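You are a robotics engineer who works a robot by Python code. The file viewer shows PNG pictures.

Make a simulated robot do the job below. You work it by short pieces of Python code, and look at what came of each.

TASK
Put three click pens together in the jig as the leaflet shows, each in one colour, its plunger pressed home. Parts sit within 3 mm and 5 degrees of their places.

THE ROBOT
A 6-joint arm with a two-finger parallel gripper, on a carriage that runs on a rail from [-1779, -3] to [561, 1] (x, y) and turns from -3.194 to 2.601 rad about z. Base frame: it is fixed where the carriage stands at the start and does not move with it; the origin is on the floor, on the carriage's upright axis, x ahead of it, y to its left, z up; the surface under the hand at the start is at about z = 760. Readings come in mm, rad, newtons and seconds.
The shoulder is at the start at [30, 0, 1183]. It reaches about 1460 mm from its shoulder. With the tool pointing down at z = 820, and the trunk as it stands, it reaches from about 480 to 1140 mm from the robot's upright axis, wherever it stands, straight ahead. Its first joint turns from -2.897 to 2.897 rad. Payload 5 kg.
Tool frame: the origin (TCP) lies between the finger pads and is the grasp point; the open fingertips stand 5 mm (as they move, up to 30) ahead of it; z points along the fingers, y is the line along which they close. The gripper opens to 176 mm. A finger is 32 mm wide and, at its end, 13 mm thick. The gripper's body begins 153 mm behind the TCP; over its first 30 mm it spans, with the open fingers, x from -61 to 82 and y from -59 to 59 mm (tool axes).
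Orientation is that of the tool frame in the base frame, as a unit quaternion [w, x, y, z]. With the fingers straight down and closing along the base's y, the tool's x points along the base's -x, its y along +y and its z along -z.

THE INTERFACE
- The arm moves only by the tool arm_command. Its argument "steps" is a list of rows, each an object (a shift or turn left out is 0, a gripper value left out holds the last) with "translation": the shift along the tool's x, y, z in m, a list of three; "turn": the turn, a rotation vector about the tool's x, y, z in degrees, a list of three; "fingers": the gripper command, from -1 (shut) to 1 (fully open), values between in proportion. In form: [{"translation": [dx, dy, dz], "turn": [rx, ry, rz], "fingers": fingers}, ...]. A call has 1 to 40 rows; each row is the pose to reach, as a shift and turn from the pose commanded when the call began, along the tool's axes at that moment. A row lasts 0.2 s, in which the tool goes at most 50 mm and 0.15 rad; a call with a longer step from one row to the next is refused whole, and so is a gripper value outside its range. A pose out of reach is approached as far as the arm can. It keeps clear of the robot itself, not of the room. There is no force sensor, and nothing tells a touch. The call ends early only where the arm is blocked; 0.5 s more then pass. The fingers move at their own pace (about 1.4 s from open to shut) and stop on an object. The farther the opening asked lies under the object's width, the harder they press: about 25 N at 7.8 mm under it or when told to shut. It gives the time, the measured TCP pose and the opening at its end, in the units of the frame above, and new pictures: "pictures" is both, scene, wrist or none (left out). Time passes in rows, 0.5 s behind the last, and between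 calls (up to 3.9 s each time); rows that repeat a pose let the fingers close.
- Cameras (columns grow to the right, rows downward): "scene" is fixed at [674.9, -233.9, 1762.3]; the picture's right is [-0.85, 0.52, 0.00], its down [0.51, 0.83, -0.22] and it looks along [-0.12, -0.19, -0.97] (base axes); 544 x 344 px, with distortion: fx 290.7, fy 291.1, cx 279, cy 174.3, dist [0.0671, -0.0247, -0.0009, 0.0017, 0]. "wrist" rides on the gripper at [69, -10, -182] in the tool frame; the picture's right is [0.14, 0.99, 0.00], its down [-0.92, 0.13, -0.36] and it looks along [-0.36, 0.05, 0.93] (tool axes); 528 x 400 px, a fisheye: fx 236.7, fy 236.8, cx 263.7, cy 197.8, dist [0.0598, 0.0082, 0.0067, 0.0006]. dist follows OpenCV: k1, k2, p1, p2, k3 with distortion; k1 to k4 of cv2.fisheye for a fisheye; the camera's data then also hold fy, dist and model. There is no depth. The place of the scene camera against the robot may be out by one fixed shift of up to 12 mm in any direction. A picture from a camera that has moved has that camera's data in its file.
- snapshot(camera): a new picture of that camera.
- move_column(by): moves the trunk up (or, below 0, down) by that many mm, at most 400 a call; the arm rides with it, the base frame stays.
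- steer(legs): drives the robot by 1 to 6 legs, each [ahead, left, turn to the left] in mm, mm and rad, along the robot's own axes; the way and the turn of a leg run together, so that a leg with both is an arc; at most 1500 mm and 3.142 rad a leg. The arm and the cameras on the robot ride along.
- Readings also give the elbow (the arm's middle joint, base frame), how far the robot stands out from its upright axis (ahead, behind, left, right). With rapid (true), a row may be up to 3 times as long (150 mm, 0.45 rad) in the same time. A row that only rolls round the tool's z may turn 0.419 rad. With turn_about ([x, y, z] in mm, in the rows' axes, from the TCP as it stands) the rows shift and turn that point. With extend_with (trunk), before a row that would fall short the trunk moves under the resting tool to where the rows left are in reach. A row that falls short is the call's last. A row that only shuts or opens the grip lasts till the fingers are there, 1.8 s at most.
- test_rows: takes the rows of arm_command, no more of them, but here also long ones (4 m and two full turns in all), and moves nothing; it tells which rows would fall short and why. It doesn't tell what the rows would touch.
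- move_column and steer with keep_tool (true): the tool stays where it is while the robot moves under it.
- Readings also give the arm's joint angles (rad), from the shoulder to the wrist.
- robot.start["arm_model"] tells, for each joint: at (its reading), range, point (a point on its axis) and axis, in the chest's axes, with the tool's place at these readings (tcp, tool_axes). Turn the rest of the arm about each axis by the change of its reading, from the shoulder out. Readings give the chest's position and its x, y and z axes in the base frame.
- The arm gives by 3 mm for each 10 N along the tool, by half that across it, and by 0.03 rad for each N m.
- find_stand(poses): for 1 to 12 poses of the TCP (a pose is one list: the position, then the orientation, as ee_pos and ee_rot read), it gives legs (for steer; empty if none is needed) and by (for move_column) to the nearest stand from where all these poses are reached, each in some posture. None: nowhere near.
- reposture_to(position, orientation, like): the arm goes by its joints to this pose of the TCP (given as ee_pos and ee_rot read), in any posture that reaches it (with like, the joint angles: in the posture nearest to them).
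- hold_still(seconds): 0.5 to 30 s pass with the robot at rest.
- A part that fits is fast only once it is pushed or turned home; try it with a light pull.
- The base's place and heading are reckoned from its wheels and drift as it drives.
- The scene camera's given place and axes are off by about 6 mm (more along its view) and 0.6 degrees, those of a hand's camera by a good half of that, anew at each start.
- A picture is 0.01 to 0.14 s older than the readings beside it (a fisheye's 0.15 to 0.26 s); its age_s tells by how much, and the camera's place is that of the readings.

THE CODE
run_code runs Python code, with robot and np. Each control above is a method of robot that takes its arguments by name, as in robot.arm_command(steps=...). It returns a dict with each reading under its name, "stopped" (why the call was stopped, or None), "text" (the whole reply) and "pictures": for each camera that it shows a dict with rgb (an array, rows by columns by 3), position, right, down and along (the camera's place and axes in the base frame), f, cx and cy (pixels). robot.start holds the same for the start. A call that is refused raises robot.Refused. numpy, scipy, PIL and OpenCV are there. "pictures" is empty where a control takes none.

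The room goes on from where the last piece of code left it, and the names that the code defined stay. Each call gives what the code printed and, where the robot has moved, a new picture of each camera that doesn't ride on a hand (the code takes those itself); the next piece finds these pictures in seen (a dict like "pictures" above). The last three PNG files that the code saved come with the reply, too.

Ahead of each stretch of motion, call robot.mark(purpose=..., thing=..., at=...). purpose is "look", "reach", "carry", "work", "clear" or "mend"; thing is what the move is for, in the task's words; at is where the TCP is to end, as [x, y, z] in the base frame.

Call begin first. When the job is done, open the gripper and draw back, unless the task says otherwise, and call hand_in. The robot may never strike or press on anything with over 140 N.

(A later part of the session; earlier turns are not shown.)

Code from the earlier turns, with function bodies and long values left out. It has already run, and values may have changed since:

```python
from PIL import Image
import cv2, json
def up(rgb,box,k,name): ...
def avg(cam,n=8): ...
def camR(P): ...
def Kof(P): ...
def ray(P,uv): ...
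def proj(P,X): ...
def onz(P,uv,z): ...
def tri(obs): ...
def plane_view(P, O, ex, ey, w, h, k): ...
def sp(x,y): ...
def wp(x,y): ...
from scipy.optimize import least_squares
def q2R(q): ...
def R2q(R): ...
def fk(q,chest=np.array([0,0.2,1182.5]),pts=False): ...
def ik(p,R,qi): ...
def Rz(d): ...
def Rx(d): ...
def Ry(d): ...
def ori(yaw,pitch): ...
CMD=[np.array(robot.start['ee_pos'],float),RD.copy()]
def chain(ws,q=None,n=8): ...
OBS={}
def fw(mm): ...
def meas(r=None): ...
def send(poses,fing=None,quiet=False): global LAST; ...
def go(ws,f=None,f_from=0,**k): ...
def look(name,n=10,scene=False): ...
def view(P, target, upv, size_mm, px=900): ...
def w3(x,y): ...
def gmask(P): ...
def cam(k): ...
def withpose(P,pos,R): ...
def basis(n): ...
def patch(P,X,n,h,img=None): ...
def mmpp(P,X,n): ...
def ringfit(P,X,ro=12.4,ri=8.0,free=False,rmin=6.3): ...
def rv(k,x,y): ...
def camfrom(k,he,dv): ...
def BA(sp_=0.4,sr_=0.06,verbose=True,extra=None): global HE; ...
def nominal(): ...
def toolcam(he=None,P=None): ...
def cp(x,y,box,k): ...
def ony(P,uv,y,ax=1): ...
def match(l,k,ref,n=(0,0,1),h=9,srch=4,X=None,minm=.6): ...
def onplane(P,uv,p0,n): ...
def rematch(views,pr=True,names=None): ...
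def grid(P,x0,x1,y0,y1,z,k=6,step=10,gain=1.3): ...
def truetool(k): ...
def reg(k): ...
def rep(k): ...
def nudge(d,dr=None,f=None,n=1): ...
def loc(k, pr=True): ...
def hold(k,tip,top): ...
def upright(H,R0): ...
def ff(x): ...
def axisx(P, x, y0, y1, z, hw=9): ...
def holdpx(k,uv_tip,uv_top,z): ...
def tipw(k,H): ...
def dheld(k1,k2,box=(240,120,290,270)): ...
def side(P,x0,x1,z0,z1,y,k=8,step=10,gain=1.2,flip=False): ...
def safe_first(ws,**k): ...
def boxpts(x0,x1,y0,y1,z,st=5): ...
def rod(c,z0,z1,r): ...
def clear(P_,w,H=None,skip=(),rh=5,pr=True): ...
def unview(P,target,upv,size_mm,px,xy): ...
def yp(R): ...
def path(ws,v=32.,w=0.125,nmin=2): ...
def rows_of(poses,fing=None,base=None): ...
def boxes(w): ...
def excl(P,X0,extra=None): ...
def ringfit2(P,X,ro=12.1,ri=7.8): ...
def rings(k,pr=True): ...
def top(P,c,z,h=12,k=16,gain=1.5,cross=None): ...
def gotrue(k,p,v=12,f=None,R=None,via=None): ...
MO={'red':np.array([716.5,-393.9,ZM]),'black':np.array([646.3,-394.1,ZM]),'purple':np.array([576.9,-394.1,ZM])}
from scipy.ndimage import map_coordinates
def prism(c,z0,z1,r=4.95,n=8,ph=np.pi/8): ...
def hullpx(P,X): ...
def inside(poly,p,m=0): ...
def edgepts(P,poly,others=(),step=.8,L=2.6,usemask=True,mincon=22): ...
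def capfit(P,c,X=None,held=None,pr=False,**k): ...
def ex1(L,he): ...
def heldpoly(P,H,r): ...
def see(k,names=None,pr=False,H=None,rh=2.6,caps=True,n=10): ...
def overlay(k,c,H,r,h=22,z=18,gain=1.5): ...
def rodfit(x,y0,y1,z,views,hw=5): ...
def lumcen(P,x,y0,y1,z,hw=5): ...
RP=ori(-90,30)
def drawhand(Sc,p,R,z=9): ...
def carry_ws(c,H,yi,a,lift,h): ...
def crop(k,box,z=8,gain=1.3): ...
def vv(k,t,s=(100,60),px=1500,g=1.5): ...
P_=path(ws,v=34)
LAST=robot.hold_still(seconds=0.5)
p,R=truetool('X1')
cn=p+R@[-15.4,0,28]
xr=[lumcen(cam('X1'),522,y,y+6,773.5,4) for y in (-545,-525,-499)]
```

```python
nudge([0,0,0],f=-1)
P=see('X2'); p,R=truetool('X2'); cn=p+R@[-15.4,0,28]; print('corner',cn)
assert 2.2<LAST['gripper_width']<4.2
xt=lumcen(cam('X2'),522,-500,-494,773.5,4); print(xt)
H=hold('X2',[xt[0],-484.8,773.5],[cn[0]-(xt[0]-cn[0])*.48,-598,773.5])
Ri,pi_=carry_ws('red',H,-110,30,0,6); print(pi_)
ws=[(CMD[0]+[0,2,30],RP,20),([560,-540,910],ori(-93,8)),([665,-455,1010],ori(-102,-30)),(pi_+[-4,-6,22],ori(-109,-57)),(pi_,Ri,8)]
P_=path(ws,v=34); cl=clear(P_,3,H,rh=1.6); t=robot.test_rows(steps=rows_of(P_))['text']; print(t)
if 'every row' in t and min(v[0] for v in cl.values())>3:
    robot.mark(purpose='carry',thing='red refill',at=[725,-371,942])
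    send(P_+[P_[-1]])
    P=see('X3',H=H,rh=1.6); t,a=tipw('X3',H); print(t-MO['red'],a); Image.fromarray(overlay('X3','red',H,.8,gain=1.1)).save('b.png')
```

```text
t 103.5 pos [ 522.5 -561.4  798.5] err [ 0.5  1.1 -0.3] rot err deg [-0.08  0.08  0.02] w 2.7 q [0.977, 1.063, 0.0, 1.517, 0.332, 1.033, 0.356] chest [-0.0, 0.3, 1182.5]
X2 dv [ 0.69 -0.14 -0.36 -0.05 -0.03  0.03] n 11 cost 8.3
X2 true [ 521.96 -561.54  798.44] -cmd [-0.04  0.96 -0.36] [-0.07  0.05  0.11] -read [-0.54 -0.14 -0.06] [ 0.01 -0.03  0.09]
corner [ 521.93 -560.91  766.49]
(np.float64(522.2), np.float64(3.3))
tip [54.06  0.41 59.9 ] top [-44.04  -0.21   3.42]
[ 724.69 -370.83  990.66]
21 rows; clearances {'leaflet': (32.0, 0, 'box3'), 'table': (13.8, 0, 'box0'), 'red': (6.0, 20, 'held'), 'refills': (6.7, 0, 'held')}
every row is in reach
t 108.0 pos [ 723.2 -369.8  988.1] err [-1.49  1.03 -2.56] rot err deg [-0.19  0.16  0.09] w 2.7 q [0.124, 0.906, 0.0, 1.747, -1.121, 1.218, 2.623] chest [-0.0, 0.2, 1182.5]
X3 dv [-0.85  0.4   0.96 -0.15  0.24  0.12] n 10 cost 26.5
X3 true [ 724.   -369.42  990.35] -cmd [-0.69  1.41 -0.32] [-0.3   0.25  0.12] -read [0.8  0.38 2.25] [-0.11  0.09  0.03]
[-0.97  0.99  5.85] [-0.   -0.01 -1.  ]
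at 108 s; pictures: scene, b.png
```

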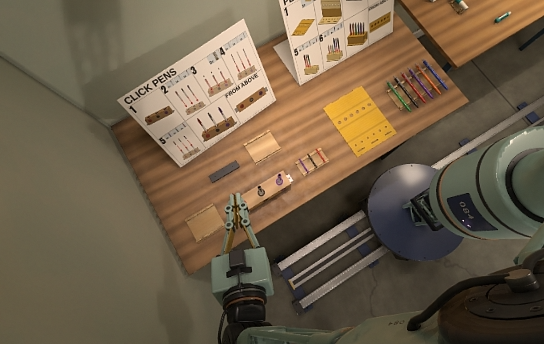

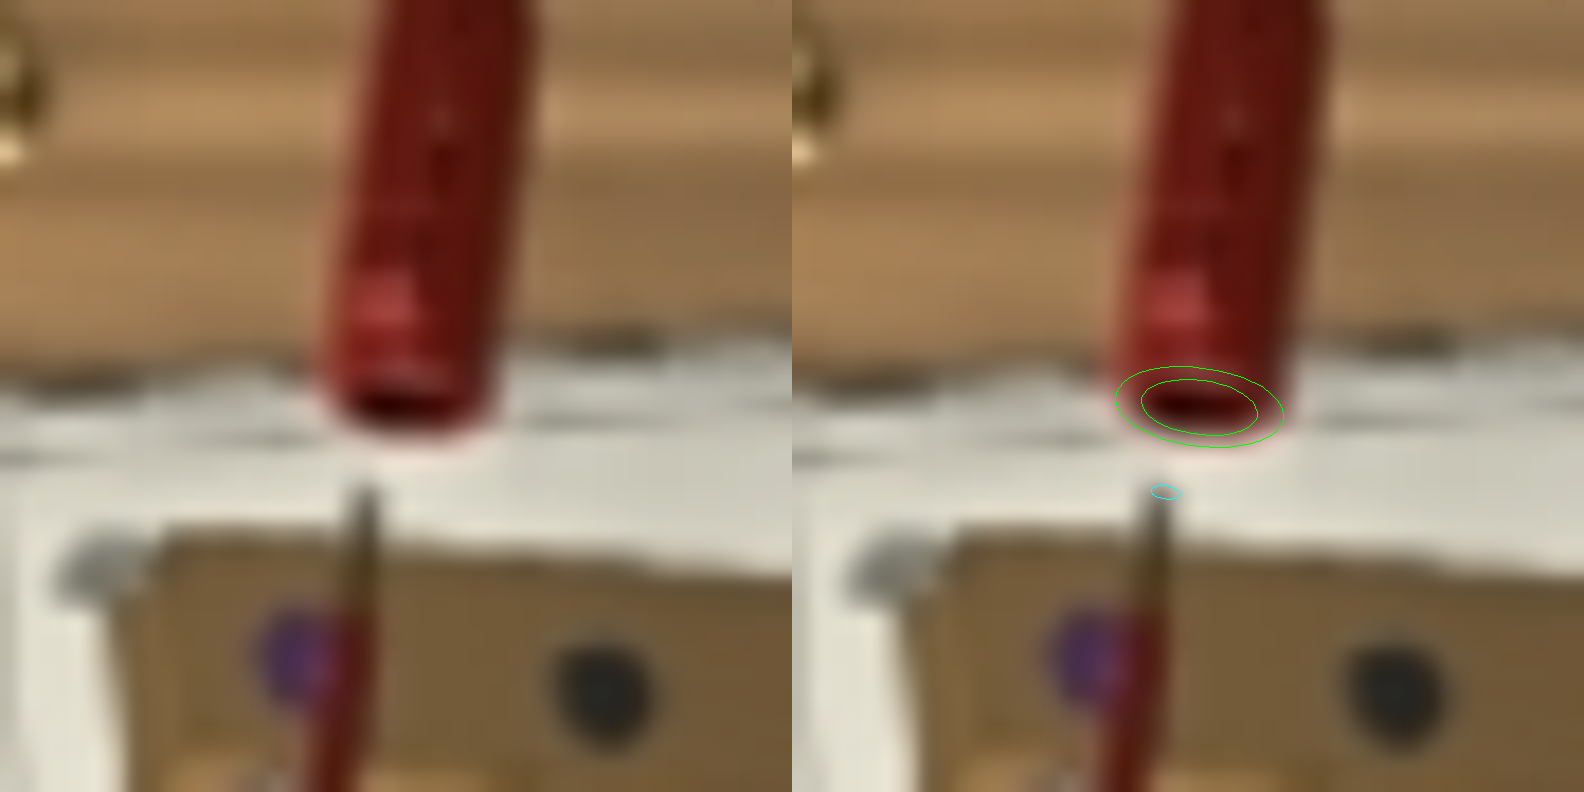

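```python
go([(CMD[0]+[1.2,-.9,-3.5],CMD[1],3.5),(CMD[0]+[1.2,-.9,-13],CMD[1],4.5),(CMD[0]+[1.2,-.9,-48],CMD[1],10)])
P=see('X4',H=H,rh=1.6,caps=('purple','black')); t,a=tipw('X4',H); print(t-MO['red'],a)
Image.fromarray(crop('X4',(225,50,315,200),z=7)).save('a.png')
```

```text
t 110.1 pos [ 726.5 -372.1  941.8] err [ 0.61 -0.37 -0.86] rot err deg [-0.02  0.09  0.02] w 2.7 q [0.126, 0.969, 0.0, 1.731, -1.14, 1.194, 2.67] chest [-0.1, 0.2, 1182.5]
X4 dv [-0.9  -0.15  0.1  -0.1   0.2   0.03] n 6 cost 10.2
X4 true [ 726.64 -371.38  942.15] -cmd [ 0.75  0.35 -0.51] [-0.05  0.11 -0.03] -read [0.14 0.72 0.35] [-0.03  0.02 -0.05]
[  1.79  -0.62 -42.47] [-0. -0. -1.]
at 110 s; pictures: scene, a.png
```

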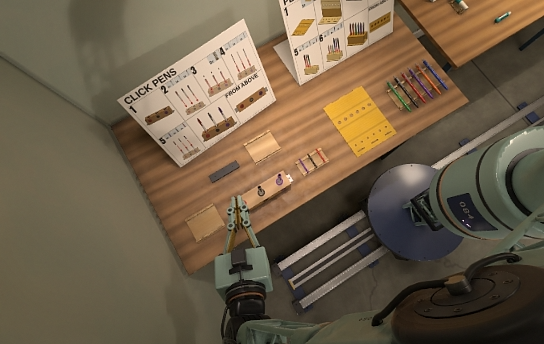

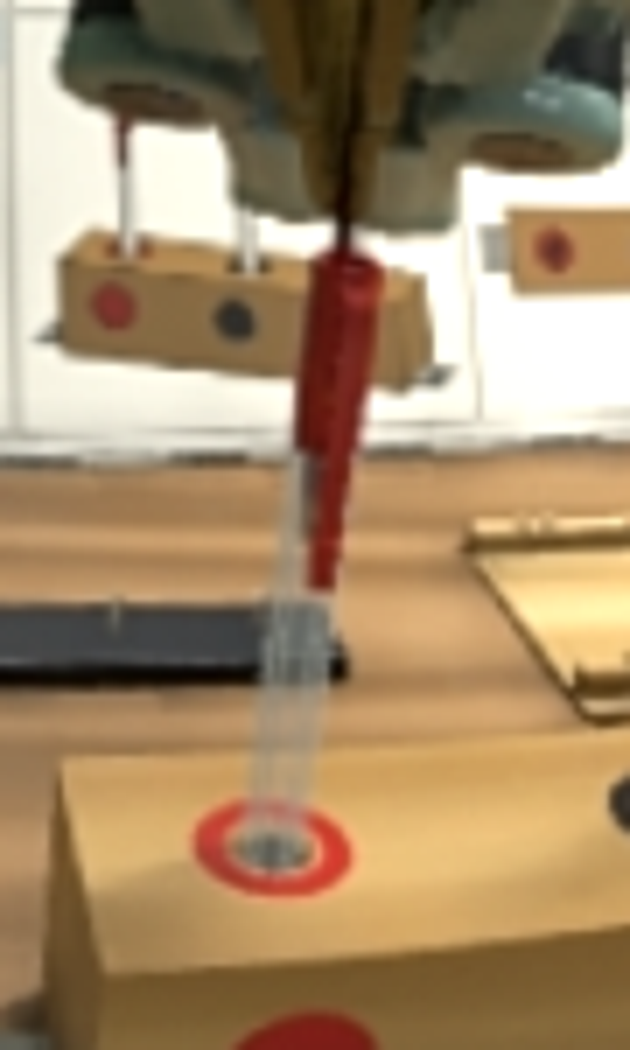

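```python
robot.mark(purpose='clear',thing='red refill',at=[715,-380,970])
send([(CMD[0],CMD[1])]*3,[fw(18)]*3)
P=see('X5'); Image.fromarray(crop('X5',(140,50,320,200),z=7,gain=1.1)).save('a.png')
def cylpts(a,b,r,n=16):
    ex,ey=basis(np.array(b)-np.array(a)); return np.array([e+r*(ex*np.cos(t)+ey*np.sin(t)) for e in (np.array(a),np.array(b)) for t in np.arange(n)*2*np.pi/n])
def support(P,X,n): return (proj(P,X)@n.T).max(0)
def cylfit(x0,views,pr=True):
    # x at open end, x at button end, z, y open, y button, r
    x=np.array(x0,float); mk=lambda x: cylpts([x[0],x[3],x[2]],[x[1],x[4],x[2]],x[5])
    for it in range(3):
        data=[]
        for k in views:
            P=cam(k); X=mk(x); q=proj(P,X)
            if q.min()<4 or q[:,0].max()>523 or q[:,1].max()>395: continue
            E=edgepts(P,hullpx(P,X),step=1.0,L=2.0,mincon=45)
            if len(E)>20: data.append((k,np.array([e[0]+e[1]*e[2] for e in E]),np.array([e[1] for e in E]),np.array([e[0] for e in E])))
        def f(y):
            out=[]
            for k,pt,n,p0 in data:
                poly=hullpx(cam(k),mk(y)).astype(np.float32)*8
                out+=[cv2.pointPolygonTest(poly,(float(a*8),float(b*8)),True)/8/.3 for a,b in pt]
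            return np.array(out)
        r=least_squares(f,x,loss='soft_l1',diff_step=None,x_scale=1,jac=lambda y: np.array([(f(y+np.eye(6)[i]*.05)-f(y-np.eye(6)[i]*.05))/.1 for i in range(6)]).T,max_nfev=8); x=r.x
    if pr: print(x,[d[0] for d in data],np.sqrt(np.mean(r.fun**2)).round(2))
    return x
vs=['A','B','C','F','G3','K5','S1','S4','S5','S10','T3','T6','U5','V1','W1','X1','V3','V5','W3','W6']
PLG={c:cylfit([x,x,774.3,-374.5,-433.7,2.85],vs) for c,x in (('purple',472),('black',437),('red',402))}
```

```text
t 111.0 pos [ 726.7 -372.2  941.6] err [ 0.81 -0.47 -1.06] rot err deg [0.08 0.04 0.13] w 17.9 q [0.126, 0.969, 0.0, 1.731, -1.14, 1.192, 2.67] chest [-0.0, 0.2, 1182.5]
X5 dv [-0.78  0.08 -0.01 -0.03  0.1   0.03] n 10 cost 15.7
X5 true [ 726.91 -371.28  941.61] -cmd [ 1.03  0.46 -1.05] [ 0.09  0.02 -0.03] -read [0.21 0.92 0.01] [ 0.   -0.02 -0.16]
[ 471.7   471.75  774.42 -374.71 -432.86    2.92] ['A', 'B', 'C', 'F', 'G3', 'K5', 'S1', 'S4', 'S5', 'S10', 'T3', 'T6', 'U5', 'V1', 'W1', 'X1', 'V3', 'V5', 'W3', 'W6'] 1.01
[ 436.67  436.75  774.18 -374.82 -432.95    2.7 ] ['A', 'B', 'C', 'F', 'G3', 'K5', 'S1', 'S4', 'S5', 'S10', 'T3', 'T6', 'U5', 'V1', 'W1', 'X1', 'V3', 'V5', 'W3', 'W6'] 0.99
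[ 401.25  401.11  773.27 -374.41 -433.24    2.6 ] ['A', 'B', 'C', 'F', 'G3', 'K5', 'S1', 'S4', 'S5', 'S10', 'T3', 'T6', 'U5', 'V1', 'W1', 'X1', 'V3', 'V5', 'W3', 'W6'] 1.31
at 111 s; pictures: scene, a.png
```

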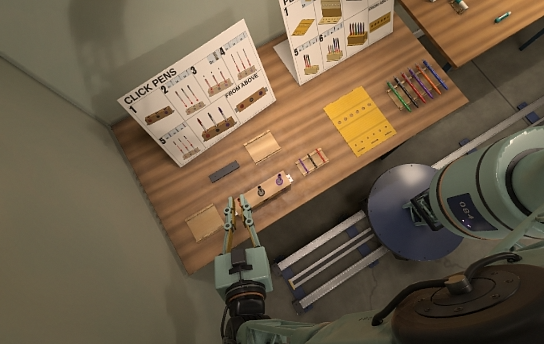

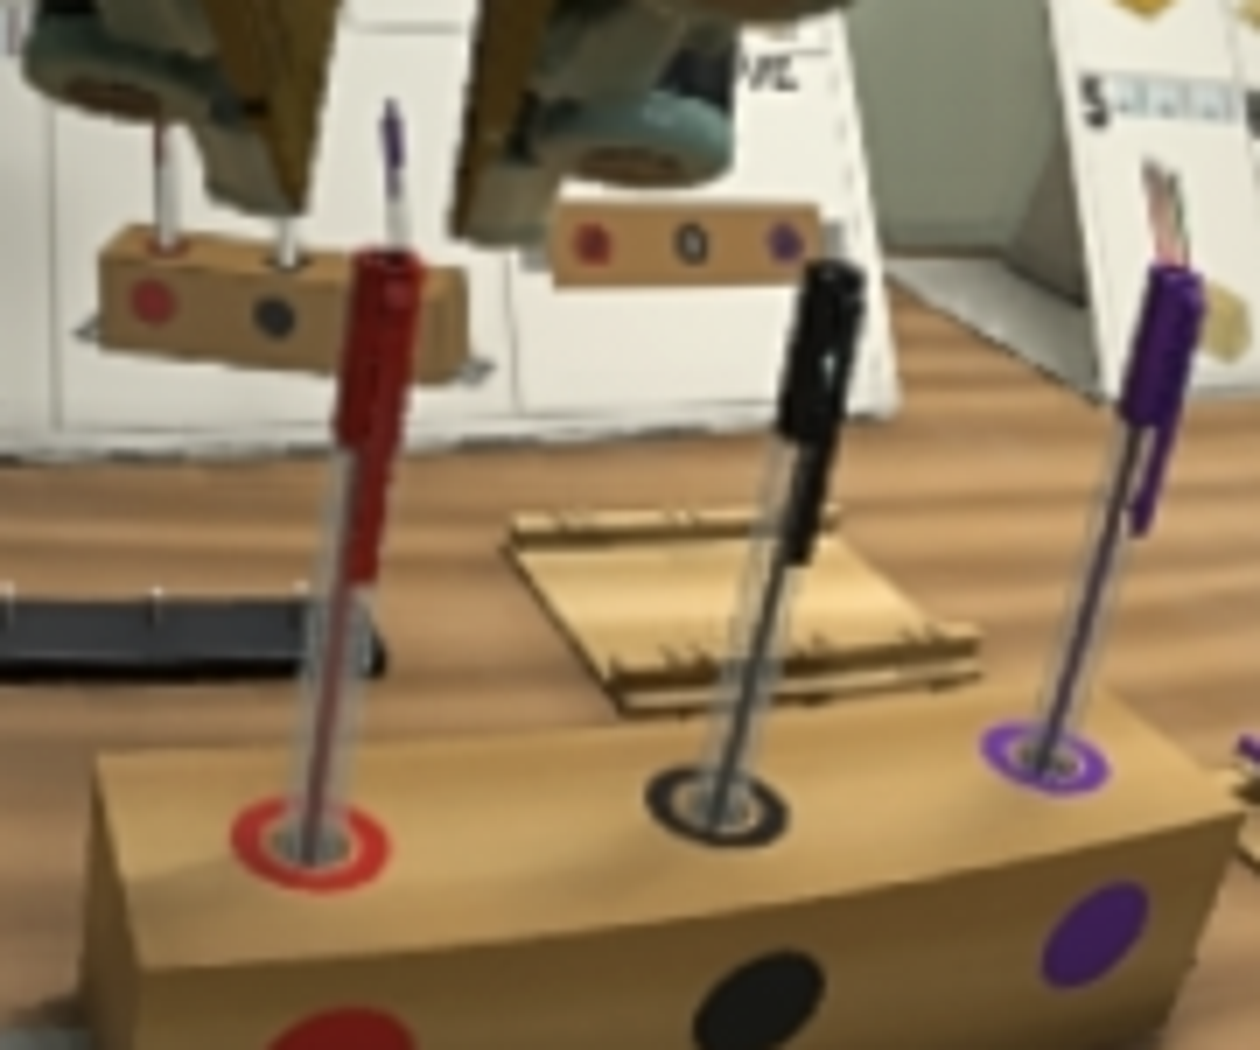

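```python
RQ=ori(-90,45); x=401.6
ws=[(CMD[0]+[-2,-2,18],CMD[1],14),([610,-400,975],ori(-104,-28)),([470,-418,925],ori(-95,18)),([x+3,-420,845],ori(-90,42),26),([x,-419.6,818],RQ,18),([x,-419.6,798.3],RQ,10)]
P_=path(ws,v=36); cl=clear(P_,18); t=robot.test_rows(steps=rows_of(P_))['text']; print(t)
if 'every row' in t and min(v[0] for k,v in cl.items() if k not in('plungers','table'))>8:
    robot.mark(purpose='reach',thing='red plunger',at=[402,-420,798])
    send(P_+[P_[-1]])
    P=see('Y1'); p,R=truetool('Y1'); cn=p+R@[-15.4,0,28]; print('corner',cn)
    print([lumcen(cam('Y1'),x,y,y+4,774.3,6) for y in (-415,-400,-391)])
    Image.fromarray(grid(cam('Y1'),375,495,-445,-360,774.3,11,gain=1.2)).save('b.png'); up(P['rgb'],(0,0,528,400),3,'a.png')
```

```text
24 rows; clearances {'table': (7.5, 23, 'box0'), 'red': (13.2, 0, 'box0'), 'black': (32.6, 4, 'box0'), 'purple': (24.6, 10, 'box0'), 'plungers': (1.6, 23, 'box0')}
every row is in reach
t 116.3 pos [ 400.8 -420.4  798.7] err [-0.8 -0.8  0.4] rot err deg [-0.1  -0.09  0.22] w 17.9 q [1.054, 1.037, 0.0, 1.829, 0.417, 1.031, 0.155] chest [-0.0, 0.3, 1182.5]
Y1 dv [ 0.14 -0.29 -0.11 -0.02 -0.16  0.18] n 12 cost 20.1
Y1 true [ 402.03 -420.24  798.85] -cmd [ 0.43 -0.64  0.55] [-0.06 -0.07  0.3 ] -read [1.23 0.16 0.15] [0.04 0.02 0.08]
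corner [ 402.02 -411.36  768.15]
[(np.float64(402.0), np.float64(5.5)), (np.float64(401.95000000000005), np.float64(5.0)), (np.float64(401.6), np.float64(5.3))]
at 116 s; pictures: scene, b.png, a.png
```

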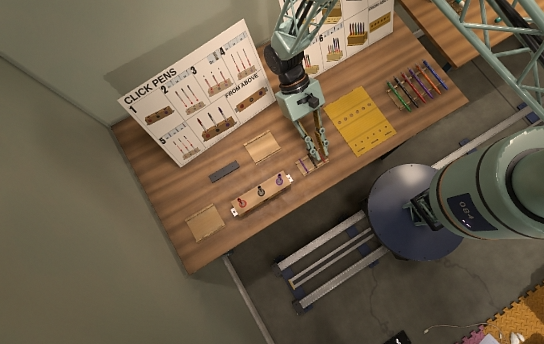

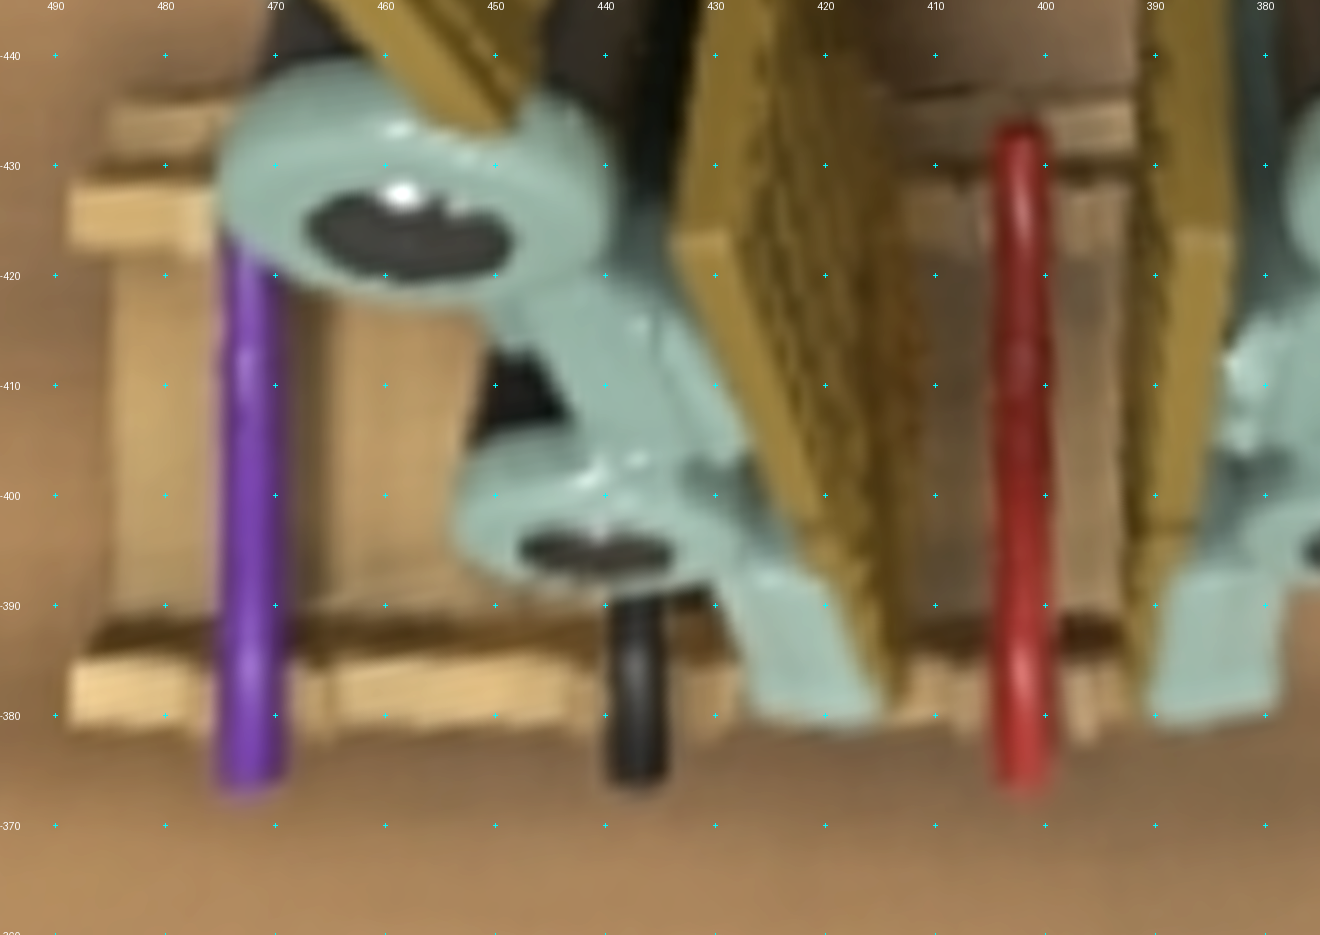

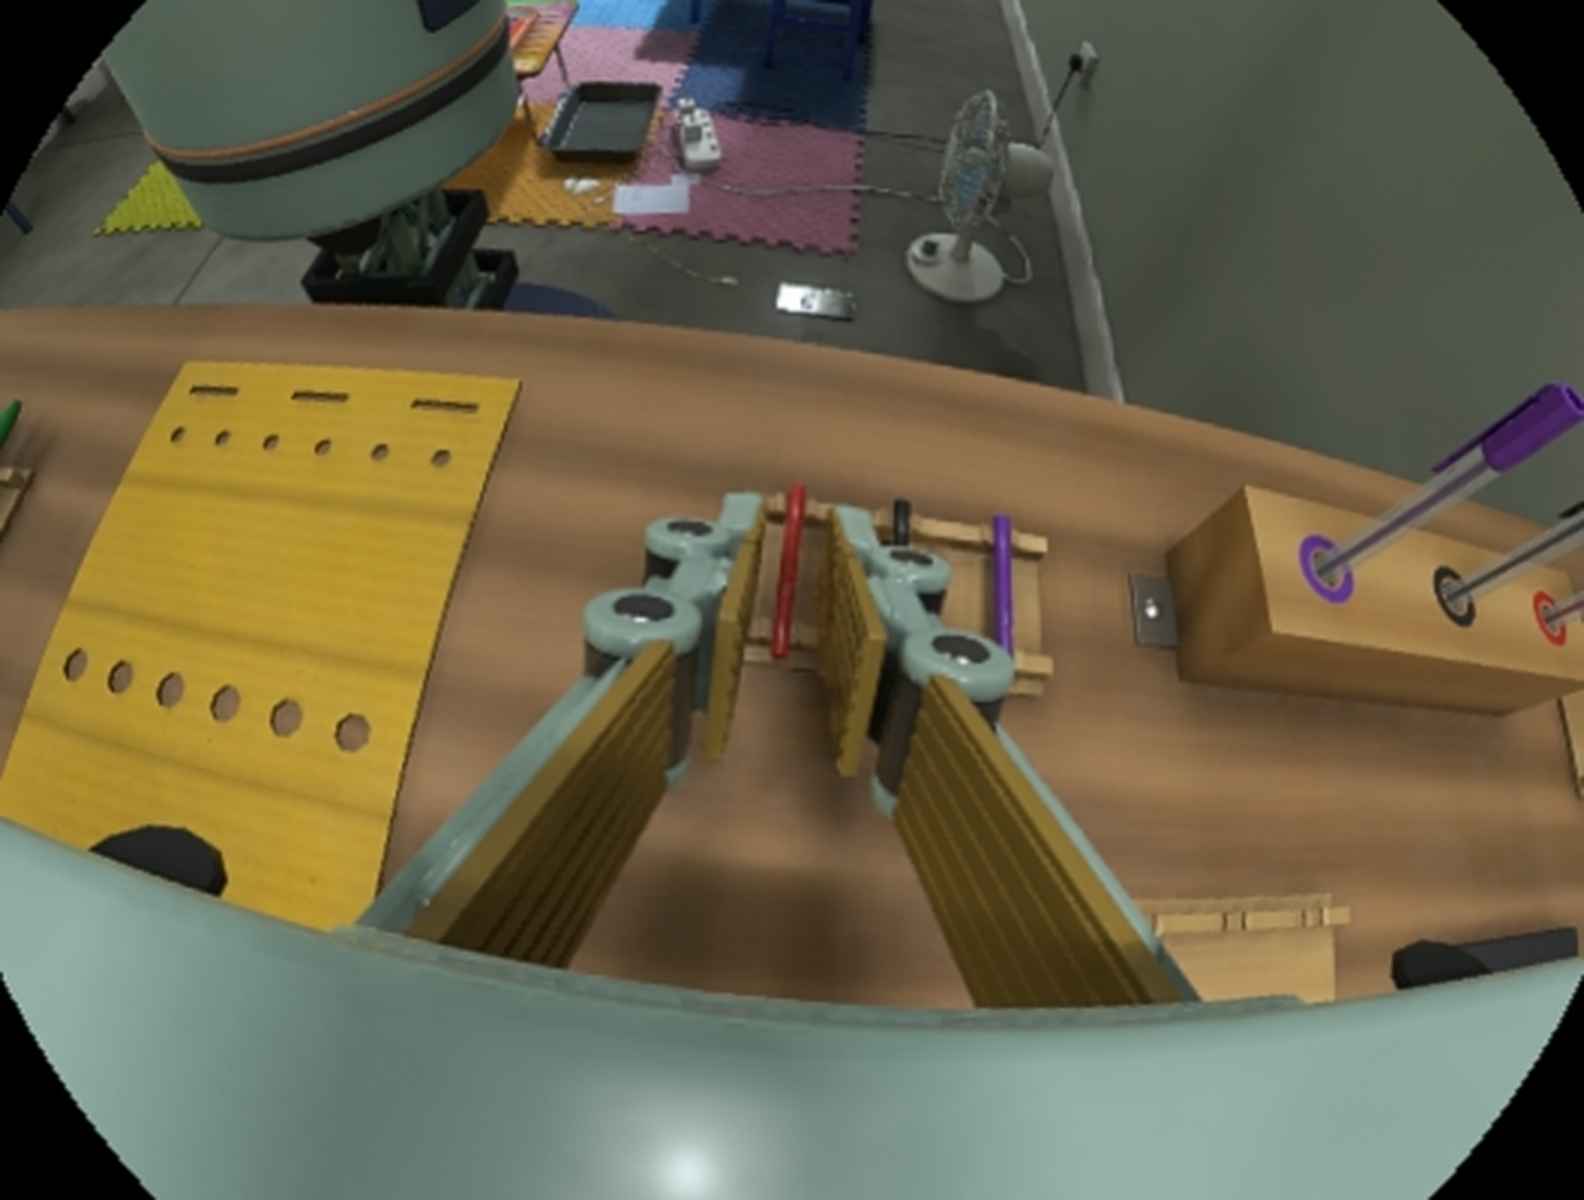

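```python
send([(CMD[0],CMD[1])]*2,[-1,-1])
P=see('Y2'); p,R=truetool('Y2'); cn=p+R@[-15.4,0,28]; print('corner',cn)
for c in ('purple','black'):
    PLG[c]=cylfit(PLG[c],['A','B','S1','S5','K5','P5','V1','V5','W6','X1','Y1','Y2'])
cylfit(PLG['red'],['A','B','S1','S5','K5','P5','V1','V5','W6','X1','Y1'])
def endfit(P,a,b,r,L=14,pr=True,usemask=False,mincon=30):
    # pixel shift of the end a of a rod a-b, from its outline
    a=np.array(a,float); d=(np.array(b)-a); d/=np.linalg.norm(d); sh=np.zeros(2)
    for it in range(4):
        poly=hullpx(P,cylpts(a,a+d*(L+8),r,24))+sh; near=hullpx(P,cylpts(a,a+d*L,r+.6))+sh
        E=[e for e in edgepts(P,poly,step=.6,L=2.2,usemask=usemask,mincon=mincon) if inside(near,e[0])]
        if len(E)<6: return None
        N=np.array([e[1] for e in E]); dd=np.array([e[2] for e in E])
        rr=least_squares(lambda x: np.r_[(N@x[:2]+x[2]-dd)/.3,x[2]/.15,(x[:2]+sh)/3],np.zeros(3),loss='soft_l1'); sh=sh+rr.x[:2]
    if pr: print('end fit n',len(E),'shift',sh,'bias',rr.x[2].round(2),'sd',np.sqrt(np.diag(np.linalg.inv(rr.jac.T@rr.jac)))[:2])
    return proj(P,a)[0]+sh
for k in ('Y1','Y2'):
    for c,x,L in (('red',402,7),('black',436.8,12),('purple',471.8,14)):
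        print(k,c,end=' '); uv=endfit(cam(k),[x,-374.7,774.3],[x,-433,774.3],2.75,L); print('   ->',onz(cam(k),uv,774.3)[0])
Image.fromarray(grid(cam('Y2'),375,445,-445,-360,774.3,11,gain=1.2)).save('b.png')
```

```text
t 117.0 pos [ 400.8 -420.3  798.7] err [-0.8 -0.7  0.4] rot err deg [-0.1  -0.09  0.22] w 5.1 q [1.054, 1.037, 0.0, 1.829, 0.417, 1.031, 0.155] chest [-0.0, 0.2, 1182.5]
Y2 dv [-0.03 -0.25  0.2  -0.05 -0.2   0.18] n 12 cost 22.8
Y2 true [ 402.   -420.25  799.09] -cmd [ 0.4  -0.65  0.79] [-0.11 -0.11  0.29] -read [1.2  0.05 0.39] [-0.01 -0.02  0.07]
corner [ 402.01 -411.4   768.38]
[ 471.91  471.96  774.79 -374.8  -433.04    2.91] ['A', 'B', 'S1', 'S5', 'K5', 'V1', 'V5', 'W6', 'X1', 'Y1', 'Y2'] 0.9
[ 436.79  436.87  774.38 -374.91 -432.98    2.72] ['A', 'B', 'S1', 'S5', 'K5', 'P5', 'V1', 'V5', 'W6', 'X1', 'Y2'] 1.02
[ 401.44  401.5   773.66 -374.59 -433.23    2.56] ['A', 'B', 'S1', 'S5', 'K5', 'P5', 'V1', 'V5', 'W6', 'X1', 'Y1'] 1.35
Y1 red end fit n 36 shift [-0.37  1.35] bias 0.59 sd [0.08 0.16]
   -> [ 401.79 -376.32  774.3 ]
Y1 black end fit n 50 shift [0.24 0.26] bias 0.02 sd [0.05 0.13]
   -> [ 437.06 -374.96  774.3 ]
Y1 purple end fit n 55 shift [0.37 0.09] bias 0.1 sd [0.06 0.13]
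   -> [ 472.2  -374.74  774.3 ]
Y2 red end fit n 36 shift [-0.34  0.99] bias 0.48 sd [0.07 0.15]
   -> [ 401.78 -375.89  774.3 ]
Y2 black end fit n 50 shift [0.21 0.19] bias 0.05 sd [0.05 0.13]
   -> [ 437.02 -374.89  774.3 ]
Y2 purple end fit n 55 shift [ 0.24 -0.  ] bias 0.06 sd [0.06 0.13]
   -> [ 472.06 -374.65  774.3 ]
at 117 s; pictures: scene, b.png
```

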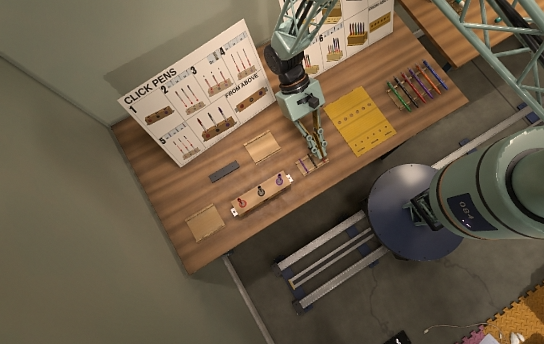

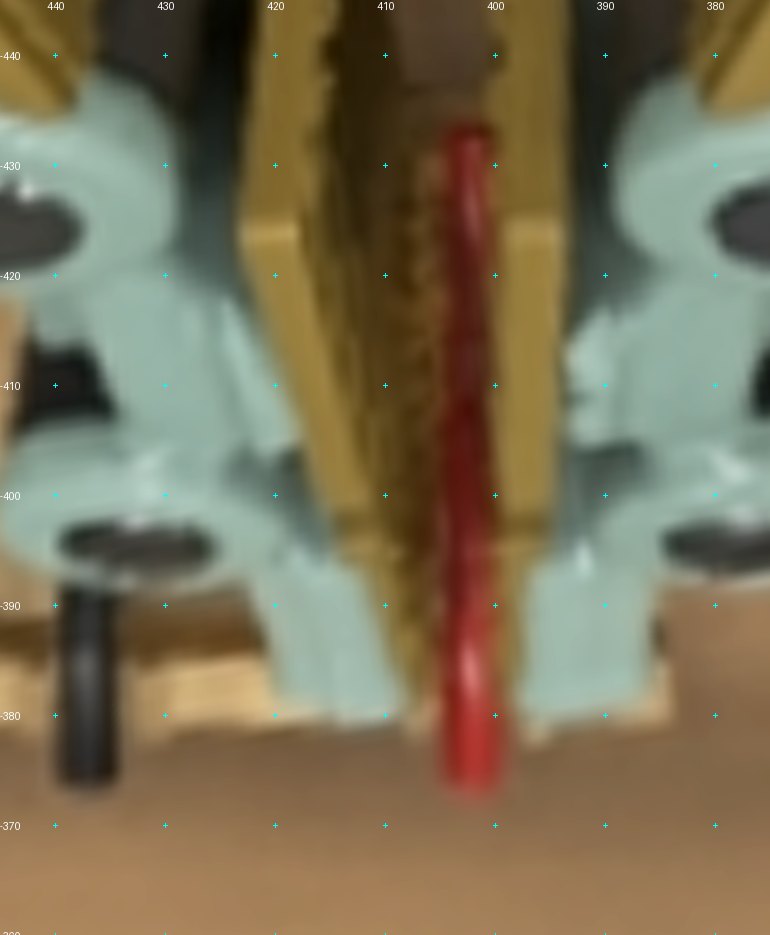

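```python
H=hold('Y2',[401.95,-374.85,774.5],[402.1,-433,774.5])
Ri,pi_=carry_ws('red',H,-105,45,0,4.0); print(pi_)
ws=[(CMD[0]+[0,0,35],RQ,20),([455,-420,935],ori(-93,18)),([610,-405,1000],ori(-100,-20)),(pi_+[-12,-4,26],ori(-105,-43)),(pi_+[0,0,8],Ri,14),(pi_,Ri,5)]
P_=path(ws,v=36); cl=clear(P_,5.5,H,rh=2.8); t=robot.test_rows(steps=rows_of(P_))['text']; print(t); print(np.array([p+R@H[0] for p,R in P_])[-8:])
if 'every row' in t and min(v[0] for v in cl.values())>2:
    robot.mark(purpose='carry',thing='red plunger',at=[722,-373,925])
    send(P_+[P_[-1]]*2)
    P=see('Y3',H=H,rh=2.8,pr=True); t,a=tipw('Y3',H); print(t-MO['red'],a); Image.fromarray(overlay('Y3','red',H,2.75,gain=1.2)).save('b.png'); up(P['rgb'],(0,0,528,400),2,'a.png')
```

```text
tip [14.82  0.14 49.46] top [-26.38  -0.01   8.42]
[ 722.49 -370.51  957.32]
21 rows; clearances {'table': (14.5, 0, 'box0'), 'red': (3.4, 20, 'held'), 'black': (37.7, 13, 'held'), 'purple': (33.2, 10, 'held'), 'plungers': (5.5, 0, 'held')}
every row is in reach
[[ 640.51 -407.04  947.37]
 [ 670.97 -403.04  944.53]
 [ 695.48 -398.52  940.38]
 [ 708.29 -395.95  934.1 ]
 [ 715.37 -394.44  923.15]
 [ 716.15 -394.26  916.35]
 [ 716.15 -394.26  912.72]
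 [ 716.15 -394.26  911.92]]
t 121.8 pos [ 721.1 -368.9  957.4] err [-1.39  1.61  0.08] rot err deg [-0.09  0.08  0.05] w 5.1 q [0.187, 0.831, 0.0, 1.833, -1.087, 0.925, 2.527] chest [0.1, 0.2, 1182.5]
Y3 red [0.23 0.08 0.69 0.06] 5.7 813
Y3 black [ 0.2   0.08  0.7  -0.08] 4.7 800
Y3 purple [ 0.05  0.23  0.74 -0.09] 5.8 736
red n 26 shift px [ 0.36 -0.47] bias -0.1 sd [0.08 0.24] rms 0.51 -> on z [ 716.64 -393.41  907.92]
black n 27 shift px [ 0.28 -0.32] bias -0.08 sd [0.09 0.16] rms 0.48 -> on z [ 646.83 -393.59  907.88]
purple n 23 shift px [ 0.16 -0.42] bias -0.07 sd [0.11 0.2 ] rms 0.46 -> on z [ 577.54 -393.14  907.89]
Y3 dv [-0.74  0.56  1.43 -0.06 -0.03 -0.04] n 15 cost 32.9
Y3 true [ 721.94 -369.64  957.39] -cmd [-0.55  0.87  0.07] [-0.05 -0.01  0.02] -read [ 0.84 -0.74 -0.01] [ 0.05 -0.09 -0.03]
[-0.54  0.83  4.09] [ 0. -0. -1.]
at 122 s; pictures: scene, b.png, a.png
```

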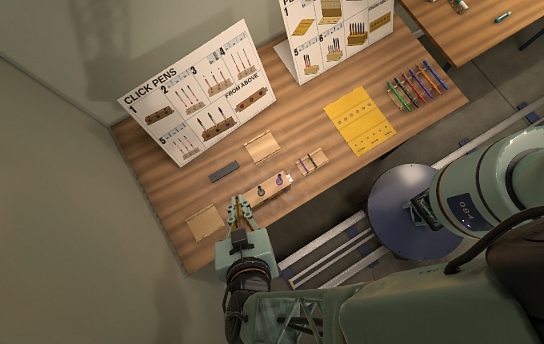

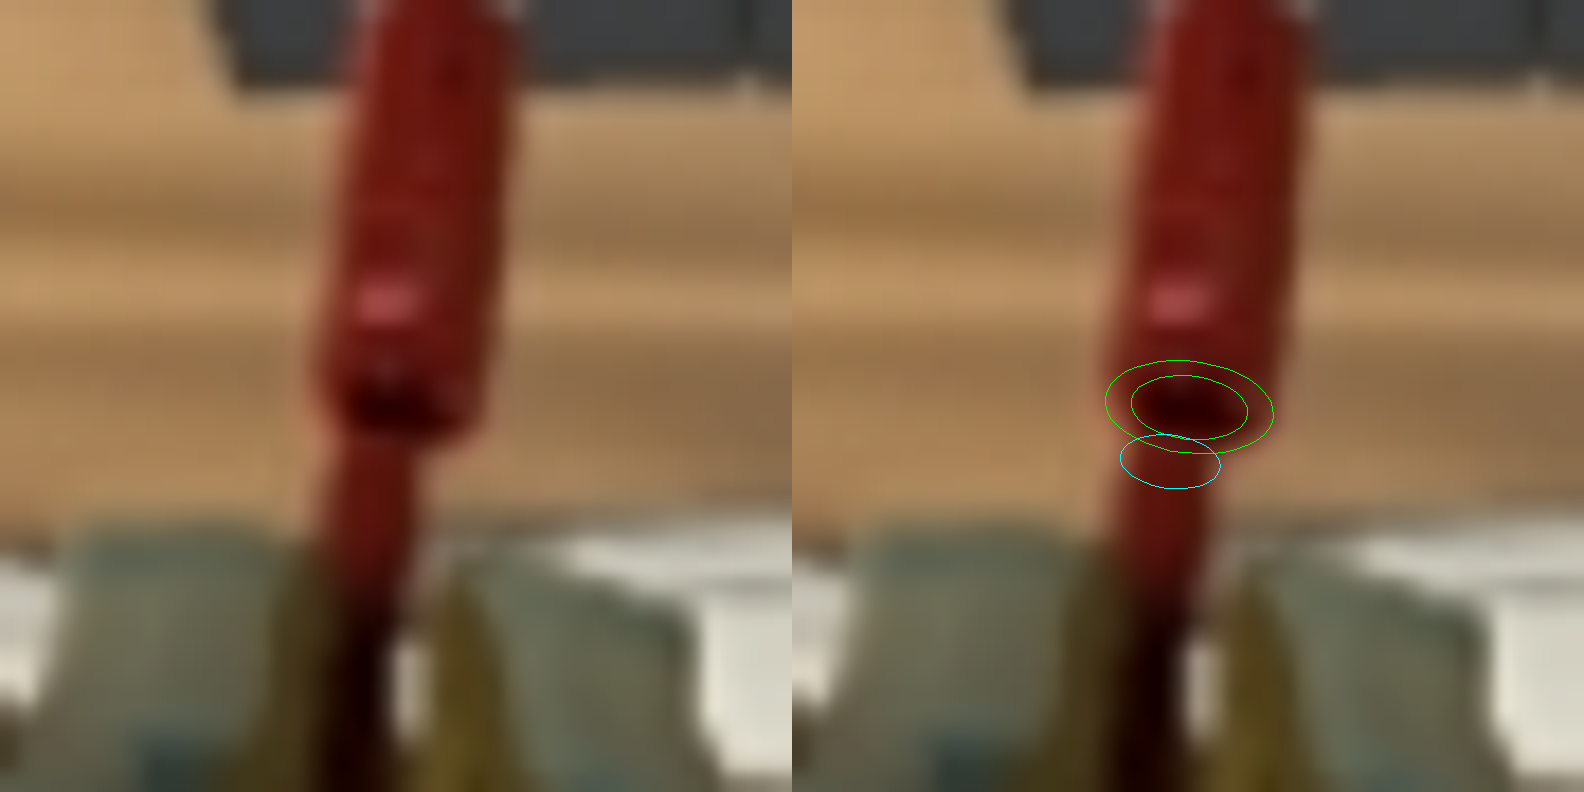

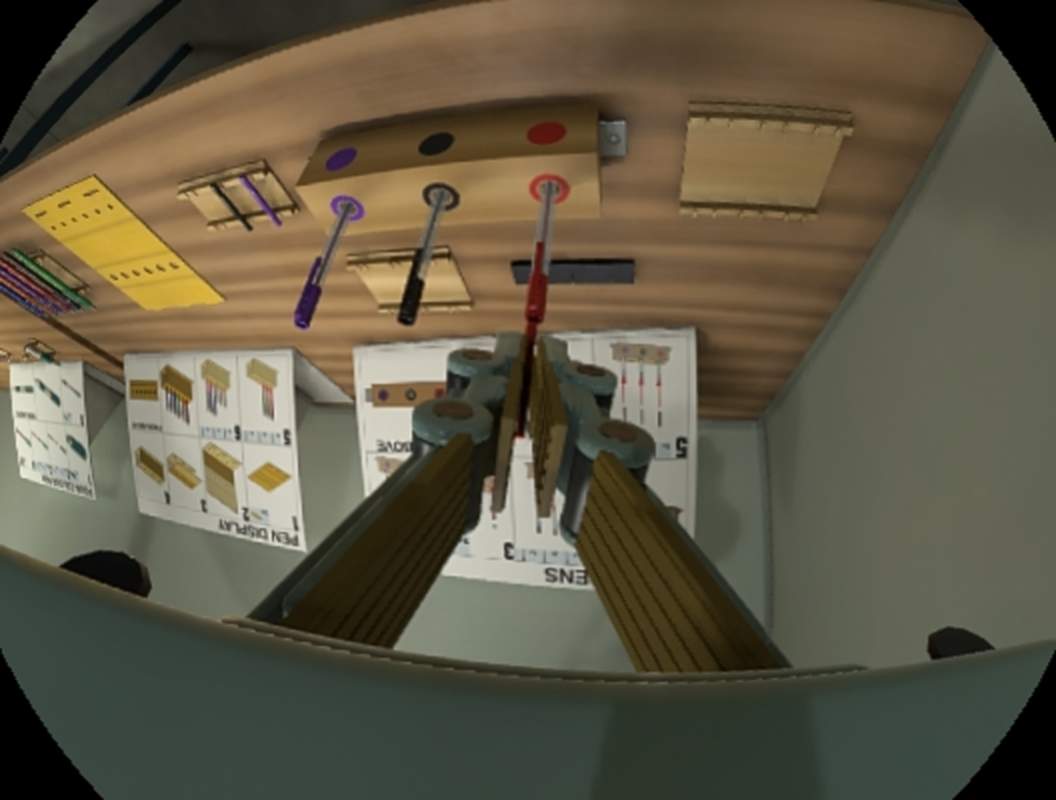

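```python
def fine(d,n=2,hold_=2):
    d=np.array(d,float); return send([(CMD[0]+d*(i+1)/n,CMD[1]) for i in range(n)]+[(CMD[0]+d,CMD[1])]*hold_)
def lateral(k,c,H):
    # sideways offset of the held rod's axis against the cap's axis, both from their side edges
    P=cam(k); p,R=truetool(k); out=[]
    for X0,X1,r in ((MO[c]-[0,0,3],MO[c]-[0,0,22],4.7),(p+R@H[0]+[0,0,2.5],p+R@H[0]+[0,0,6.5],2.75)):
        lat=R[:,1]; cs=[]
        for s in np.linspace(0,1,12):
            X=X0+(X1-X0)*s; t=np.arange(-r-2.6,r+2.61,.05); q=proj(P,X+t[:,None]*lat)
            cs.append(map_coordinates(P['rgb'].astype(float)@[.3,.59,.11],[q[:,1],q[:,0]],order=1))
        g=np.mean(cs,0); n=len(g); e=[]
        for sl,sg in ((g[:n//2],-1),(g[::-1][:n//2],1)):
            hi=sl[:14].mean(); lo=sl[80:100].mean(); i=np.argmax(sl<(hi+lo)/2); e.append(sg*(r+2.6-i*.05))
        out.append((np.mean(e),e[1]-e[0]))
    t=p+R@H[0]-MO[c]; m=t@R[:,1]; dep=np.cross([0,0,1],R[:,1])
    print('model lateral %.2f depth(toward camera) %.2f z %.2f; cap %.2f (w %.1f) rod %.2f (w %.1f) -> lateral %.2f'%(m,t@dep,t[2],*out[0],*out[1],m+out[1][0]-out[0][0]))
lateral('Y3','red',H)
fine([.7,-.8,-2.5])
P=see('Y4',H=H,rh=2.8); t,a=tipw('Y4',H); print(t-MO['red'],a); lateral('Y4','red',H); Image.fromarray(overlay('Y4','red',H,2.75,gain=1.3)).save('b.png')
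```

```text
model lateral -0.75 depth(toward camera) 0.66 z 4.09; cap 0.23 (w 9.5) rod -0.12 (w 5.2) -> lateral -1.10
t 122.7 pos [ 722.8 -371.2  953.8] err [-0.39  0.11 -1.02] rot err deg [-0.04 -0.09  0.28] w 5.1 q [0.188, 0.834, 0.0, 1.831, -1.089, 0.923, 2.529] chest [-0.1, 0.2, 1182.5]
Y4 dv [ 0.33 -0.33  0.18  0.07  0.05  0.01] n 14 cost 17.3
Y4 true [ 722.78 -371.04  954.34] -cmd [-0.41  0.26 -0.48] [-0.02 -0.05  0.09] -read [-0.02  0.16  0.54] [ 0.02  0.04 -0.2 ]
[ 0.37 -0.56  1.02] [ 0. -0. -1.]
model lateral 0.50 depth(toward camera) -0.45 z 1.02; cap 0.25 (w 9.4) rod -0.07 (w 5.1) -> lateral 0.18
at 123 s; pictures: scene, b.png
```

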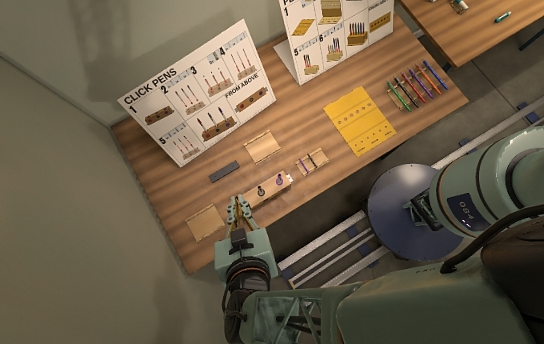

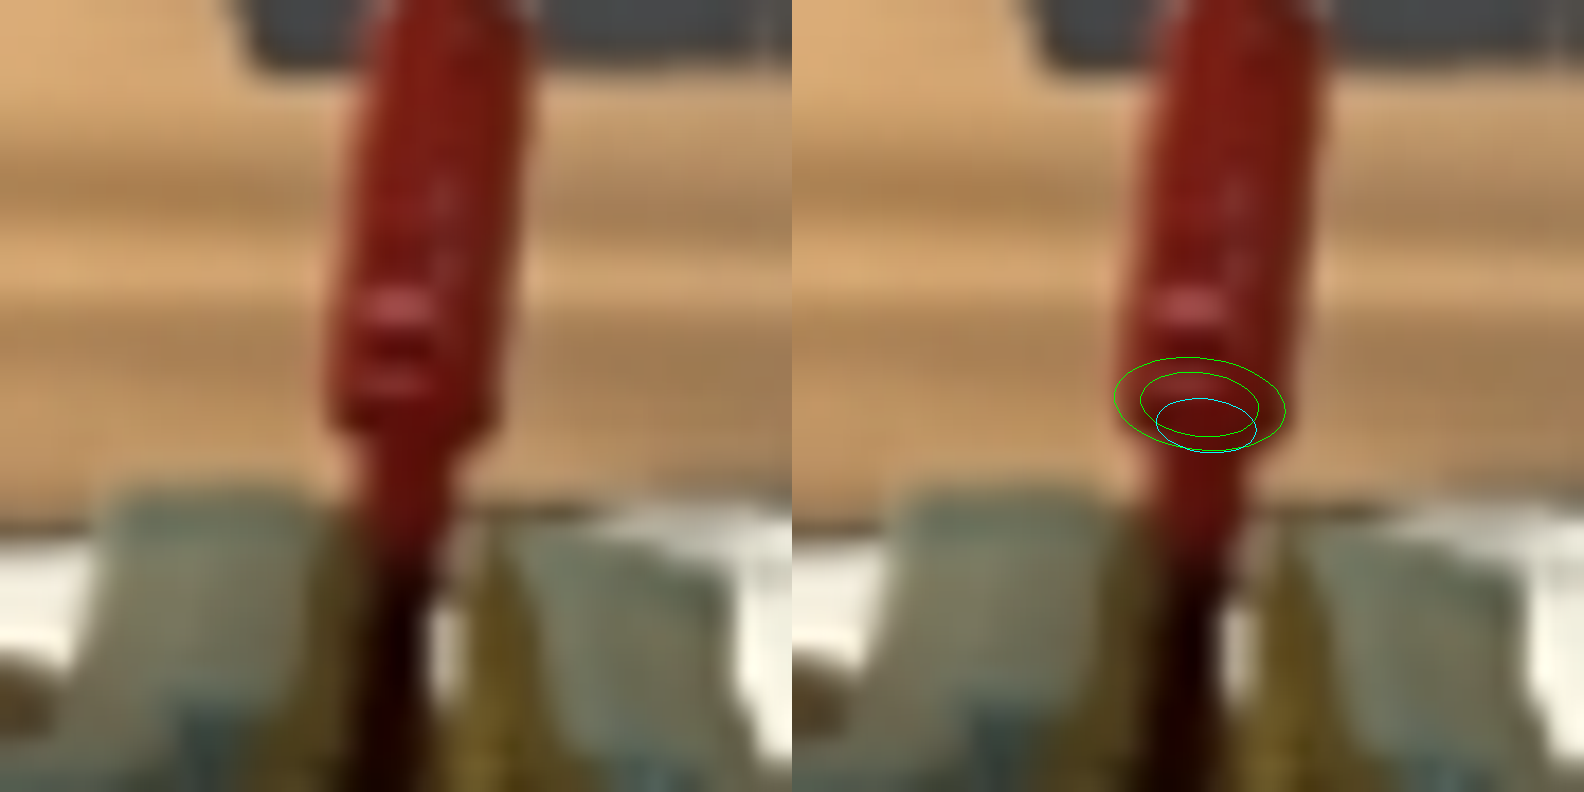

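```python
fine([0,.2,-5],n=3,hold_=1)
P=see('Y5',H=H,rh=2.8,caps=('black','purple')); t,a=tipw('Y5',H); print(t-MO['red'],a)
Image.fromarray(np.hstack([crop(k,(235,110,300,230),z=9,gain=1.6) for k in ('Y4','Y5')])).save('a.png')
```

```text
t 123.7 pos [ 722.8 -371.5  947.4] err [-0.39 -0.39 -2.42] rot err deg [-0.09  0.08  0.05] w 5.1 q [0.188, 0.841, 0.0, 1.831, -1.094, 0.922, 2.536] chest [0.1, 0.1, 1182.5]
Y5 dv [-0.22 -0.11  1.3  -0.1   0.16  0.09] n 8 cost 22.6
Y5 true [ 722.54 -371.44  949.71] -cmd [-0.65 -0.33 -0.11] [-0.15  0.07  0.15] -read [-0.26  0.06  2.31] [-0.05 -0.01  0.1 ]
[ 0.06 -1.06 -3.54] [-0. -0. -1.]
at 124 s; pictures: scene, a.png
```

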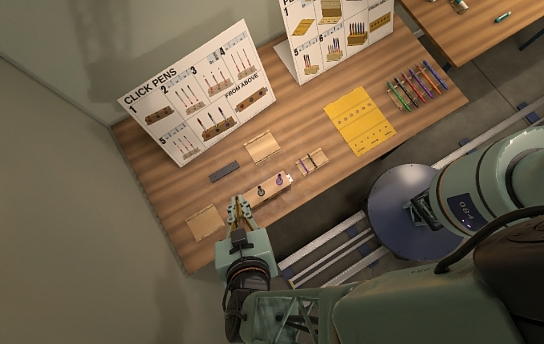

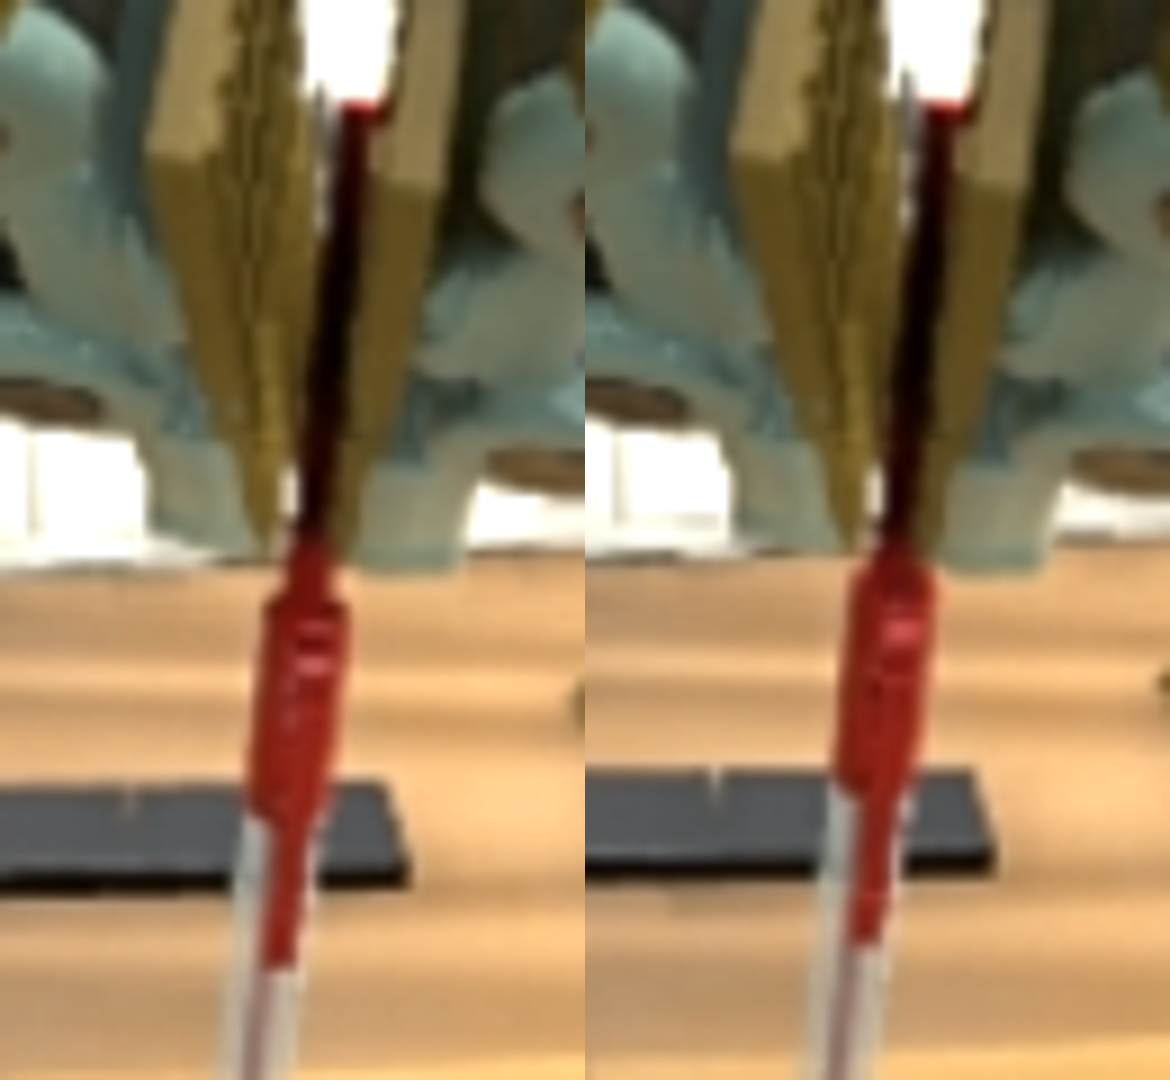

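```python
fine([0,.5,-14.5],n=4,hold_=1)
P=see('Y6',H=H,rh=2.8,caps=('black','purple')); t,a=tipw('Y6',H); print(t-MO['red'],a)
Image.fromarray(np.hstack([crop(k,(235,110,300,230),z=9,gain=1.6) for k in ('Y5','Y6')])).save('a.png')
```

```text
t 124.8 pos [ 722.2 -371.2  935.2] err [-0.99 -0.59 -0.12] rot err deg [-0.13  0.05 -0.04] w 5.1 q [0.187, 0.859, 0.0, 1.831, -1.105, 0.915, 2.557] chest [-0.0, 0.2, 1182.5]
Y6 dv [ 0.05  0.31  0.8  -0.1   0.18  0.11] n 8 cost 12.7
Y6 true [ 722.24 -370.55  935.21] -cmd [-0.95  0.06 -0.12] [-0.12  0.03  0.11] -read [0.04 0.65 0.01] [ 0.01 -0.02  0.14]
[ -0.23  -0.14 -18.07] [-0. -0. -1.]
at 125 s; pictures: scene, a.png
```

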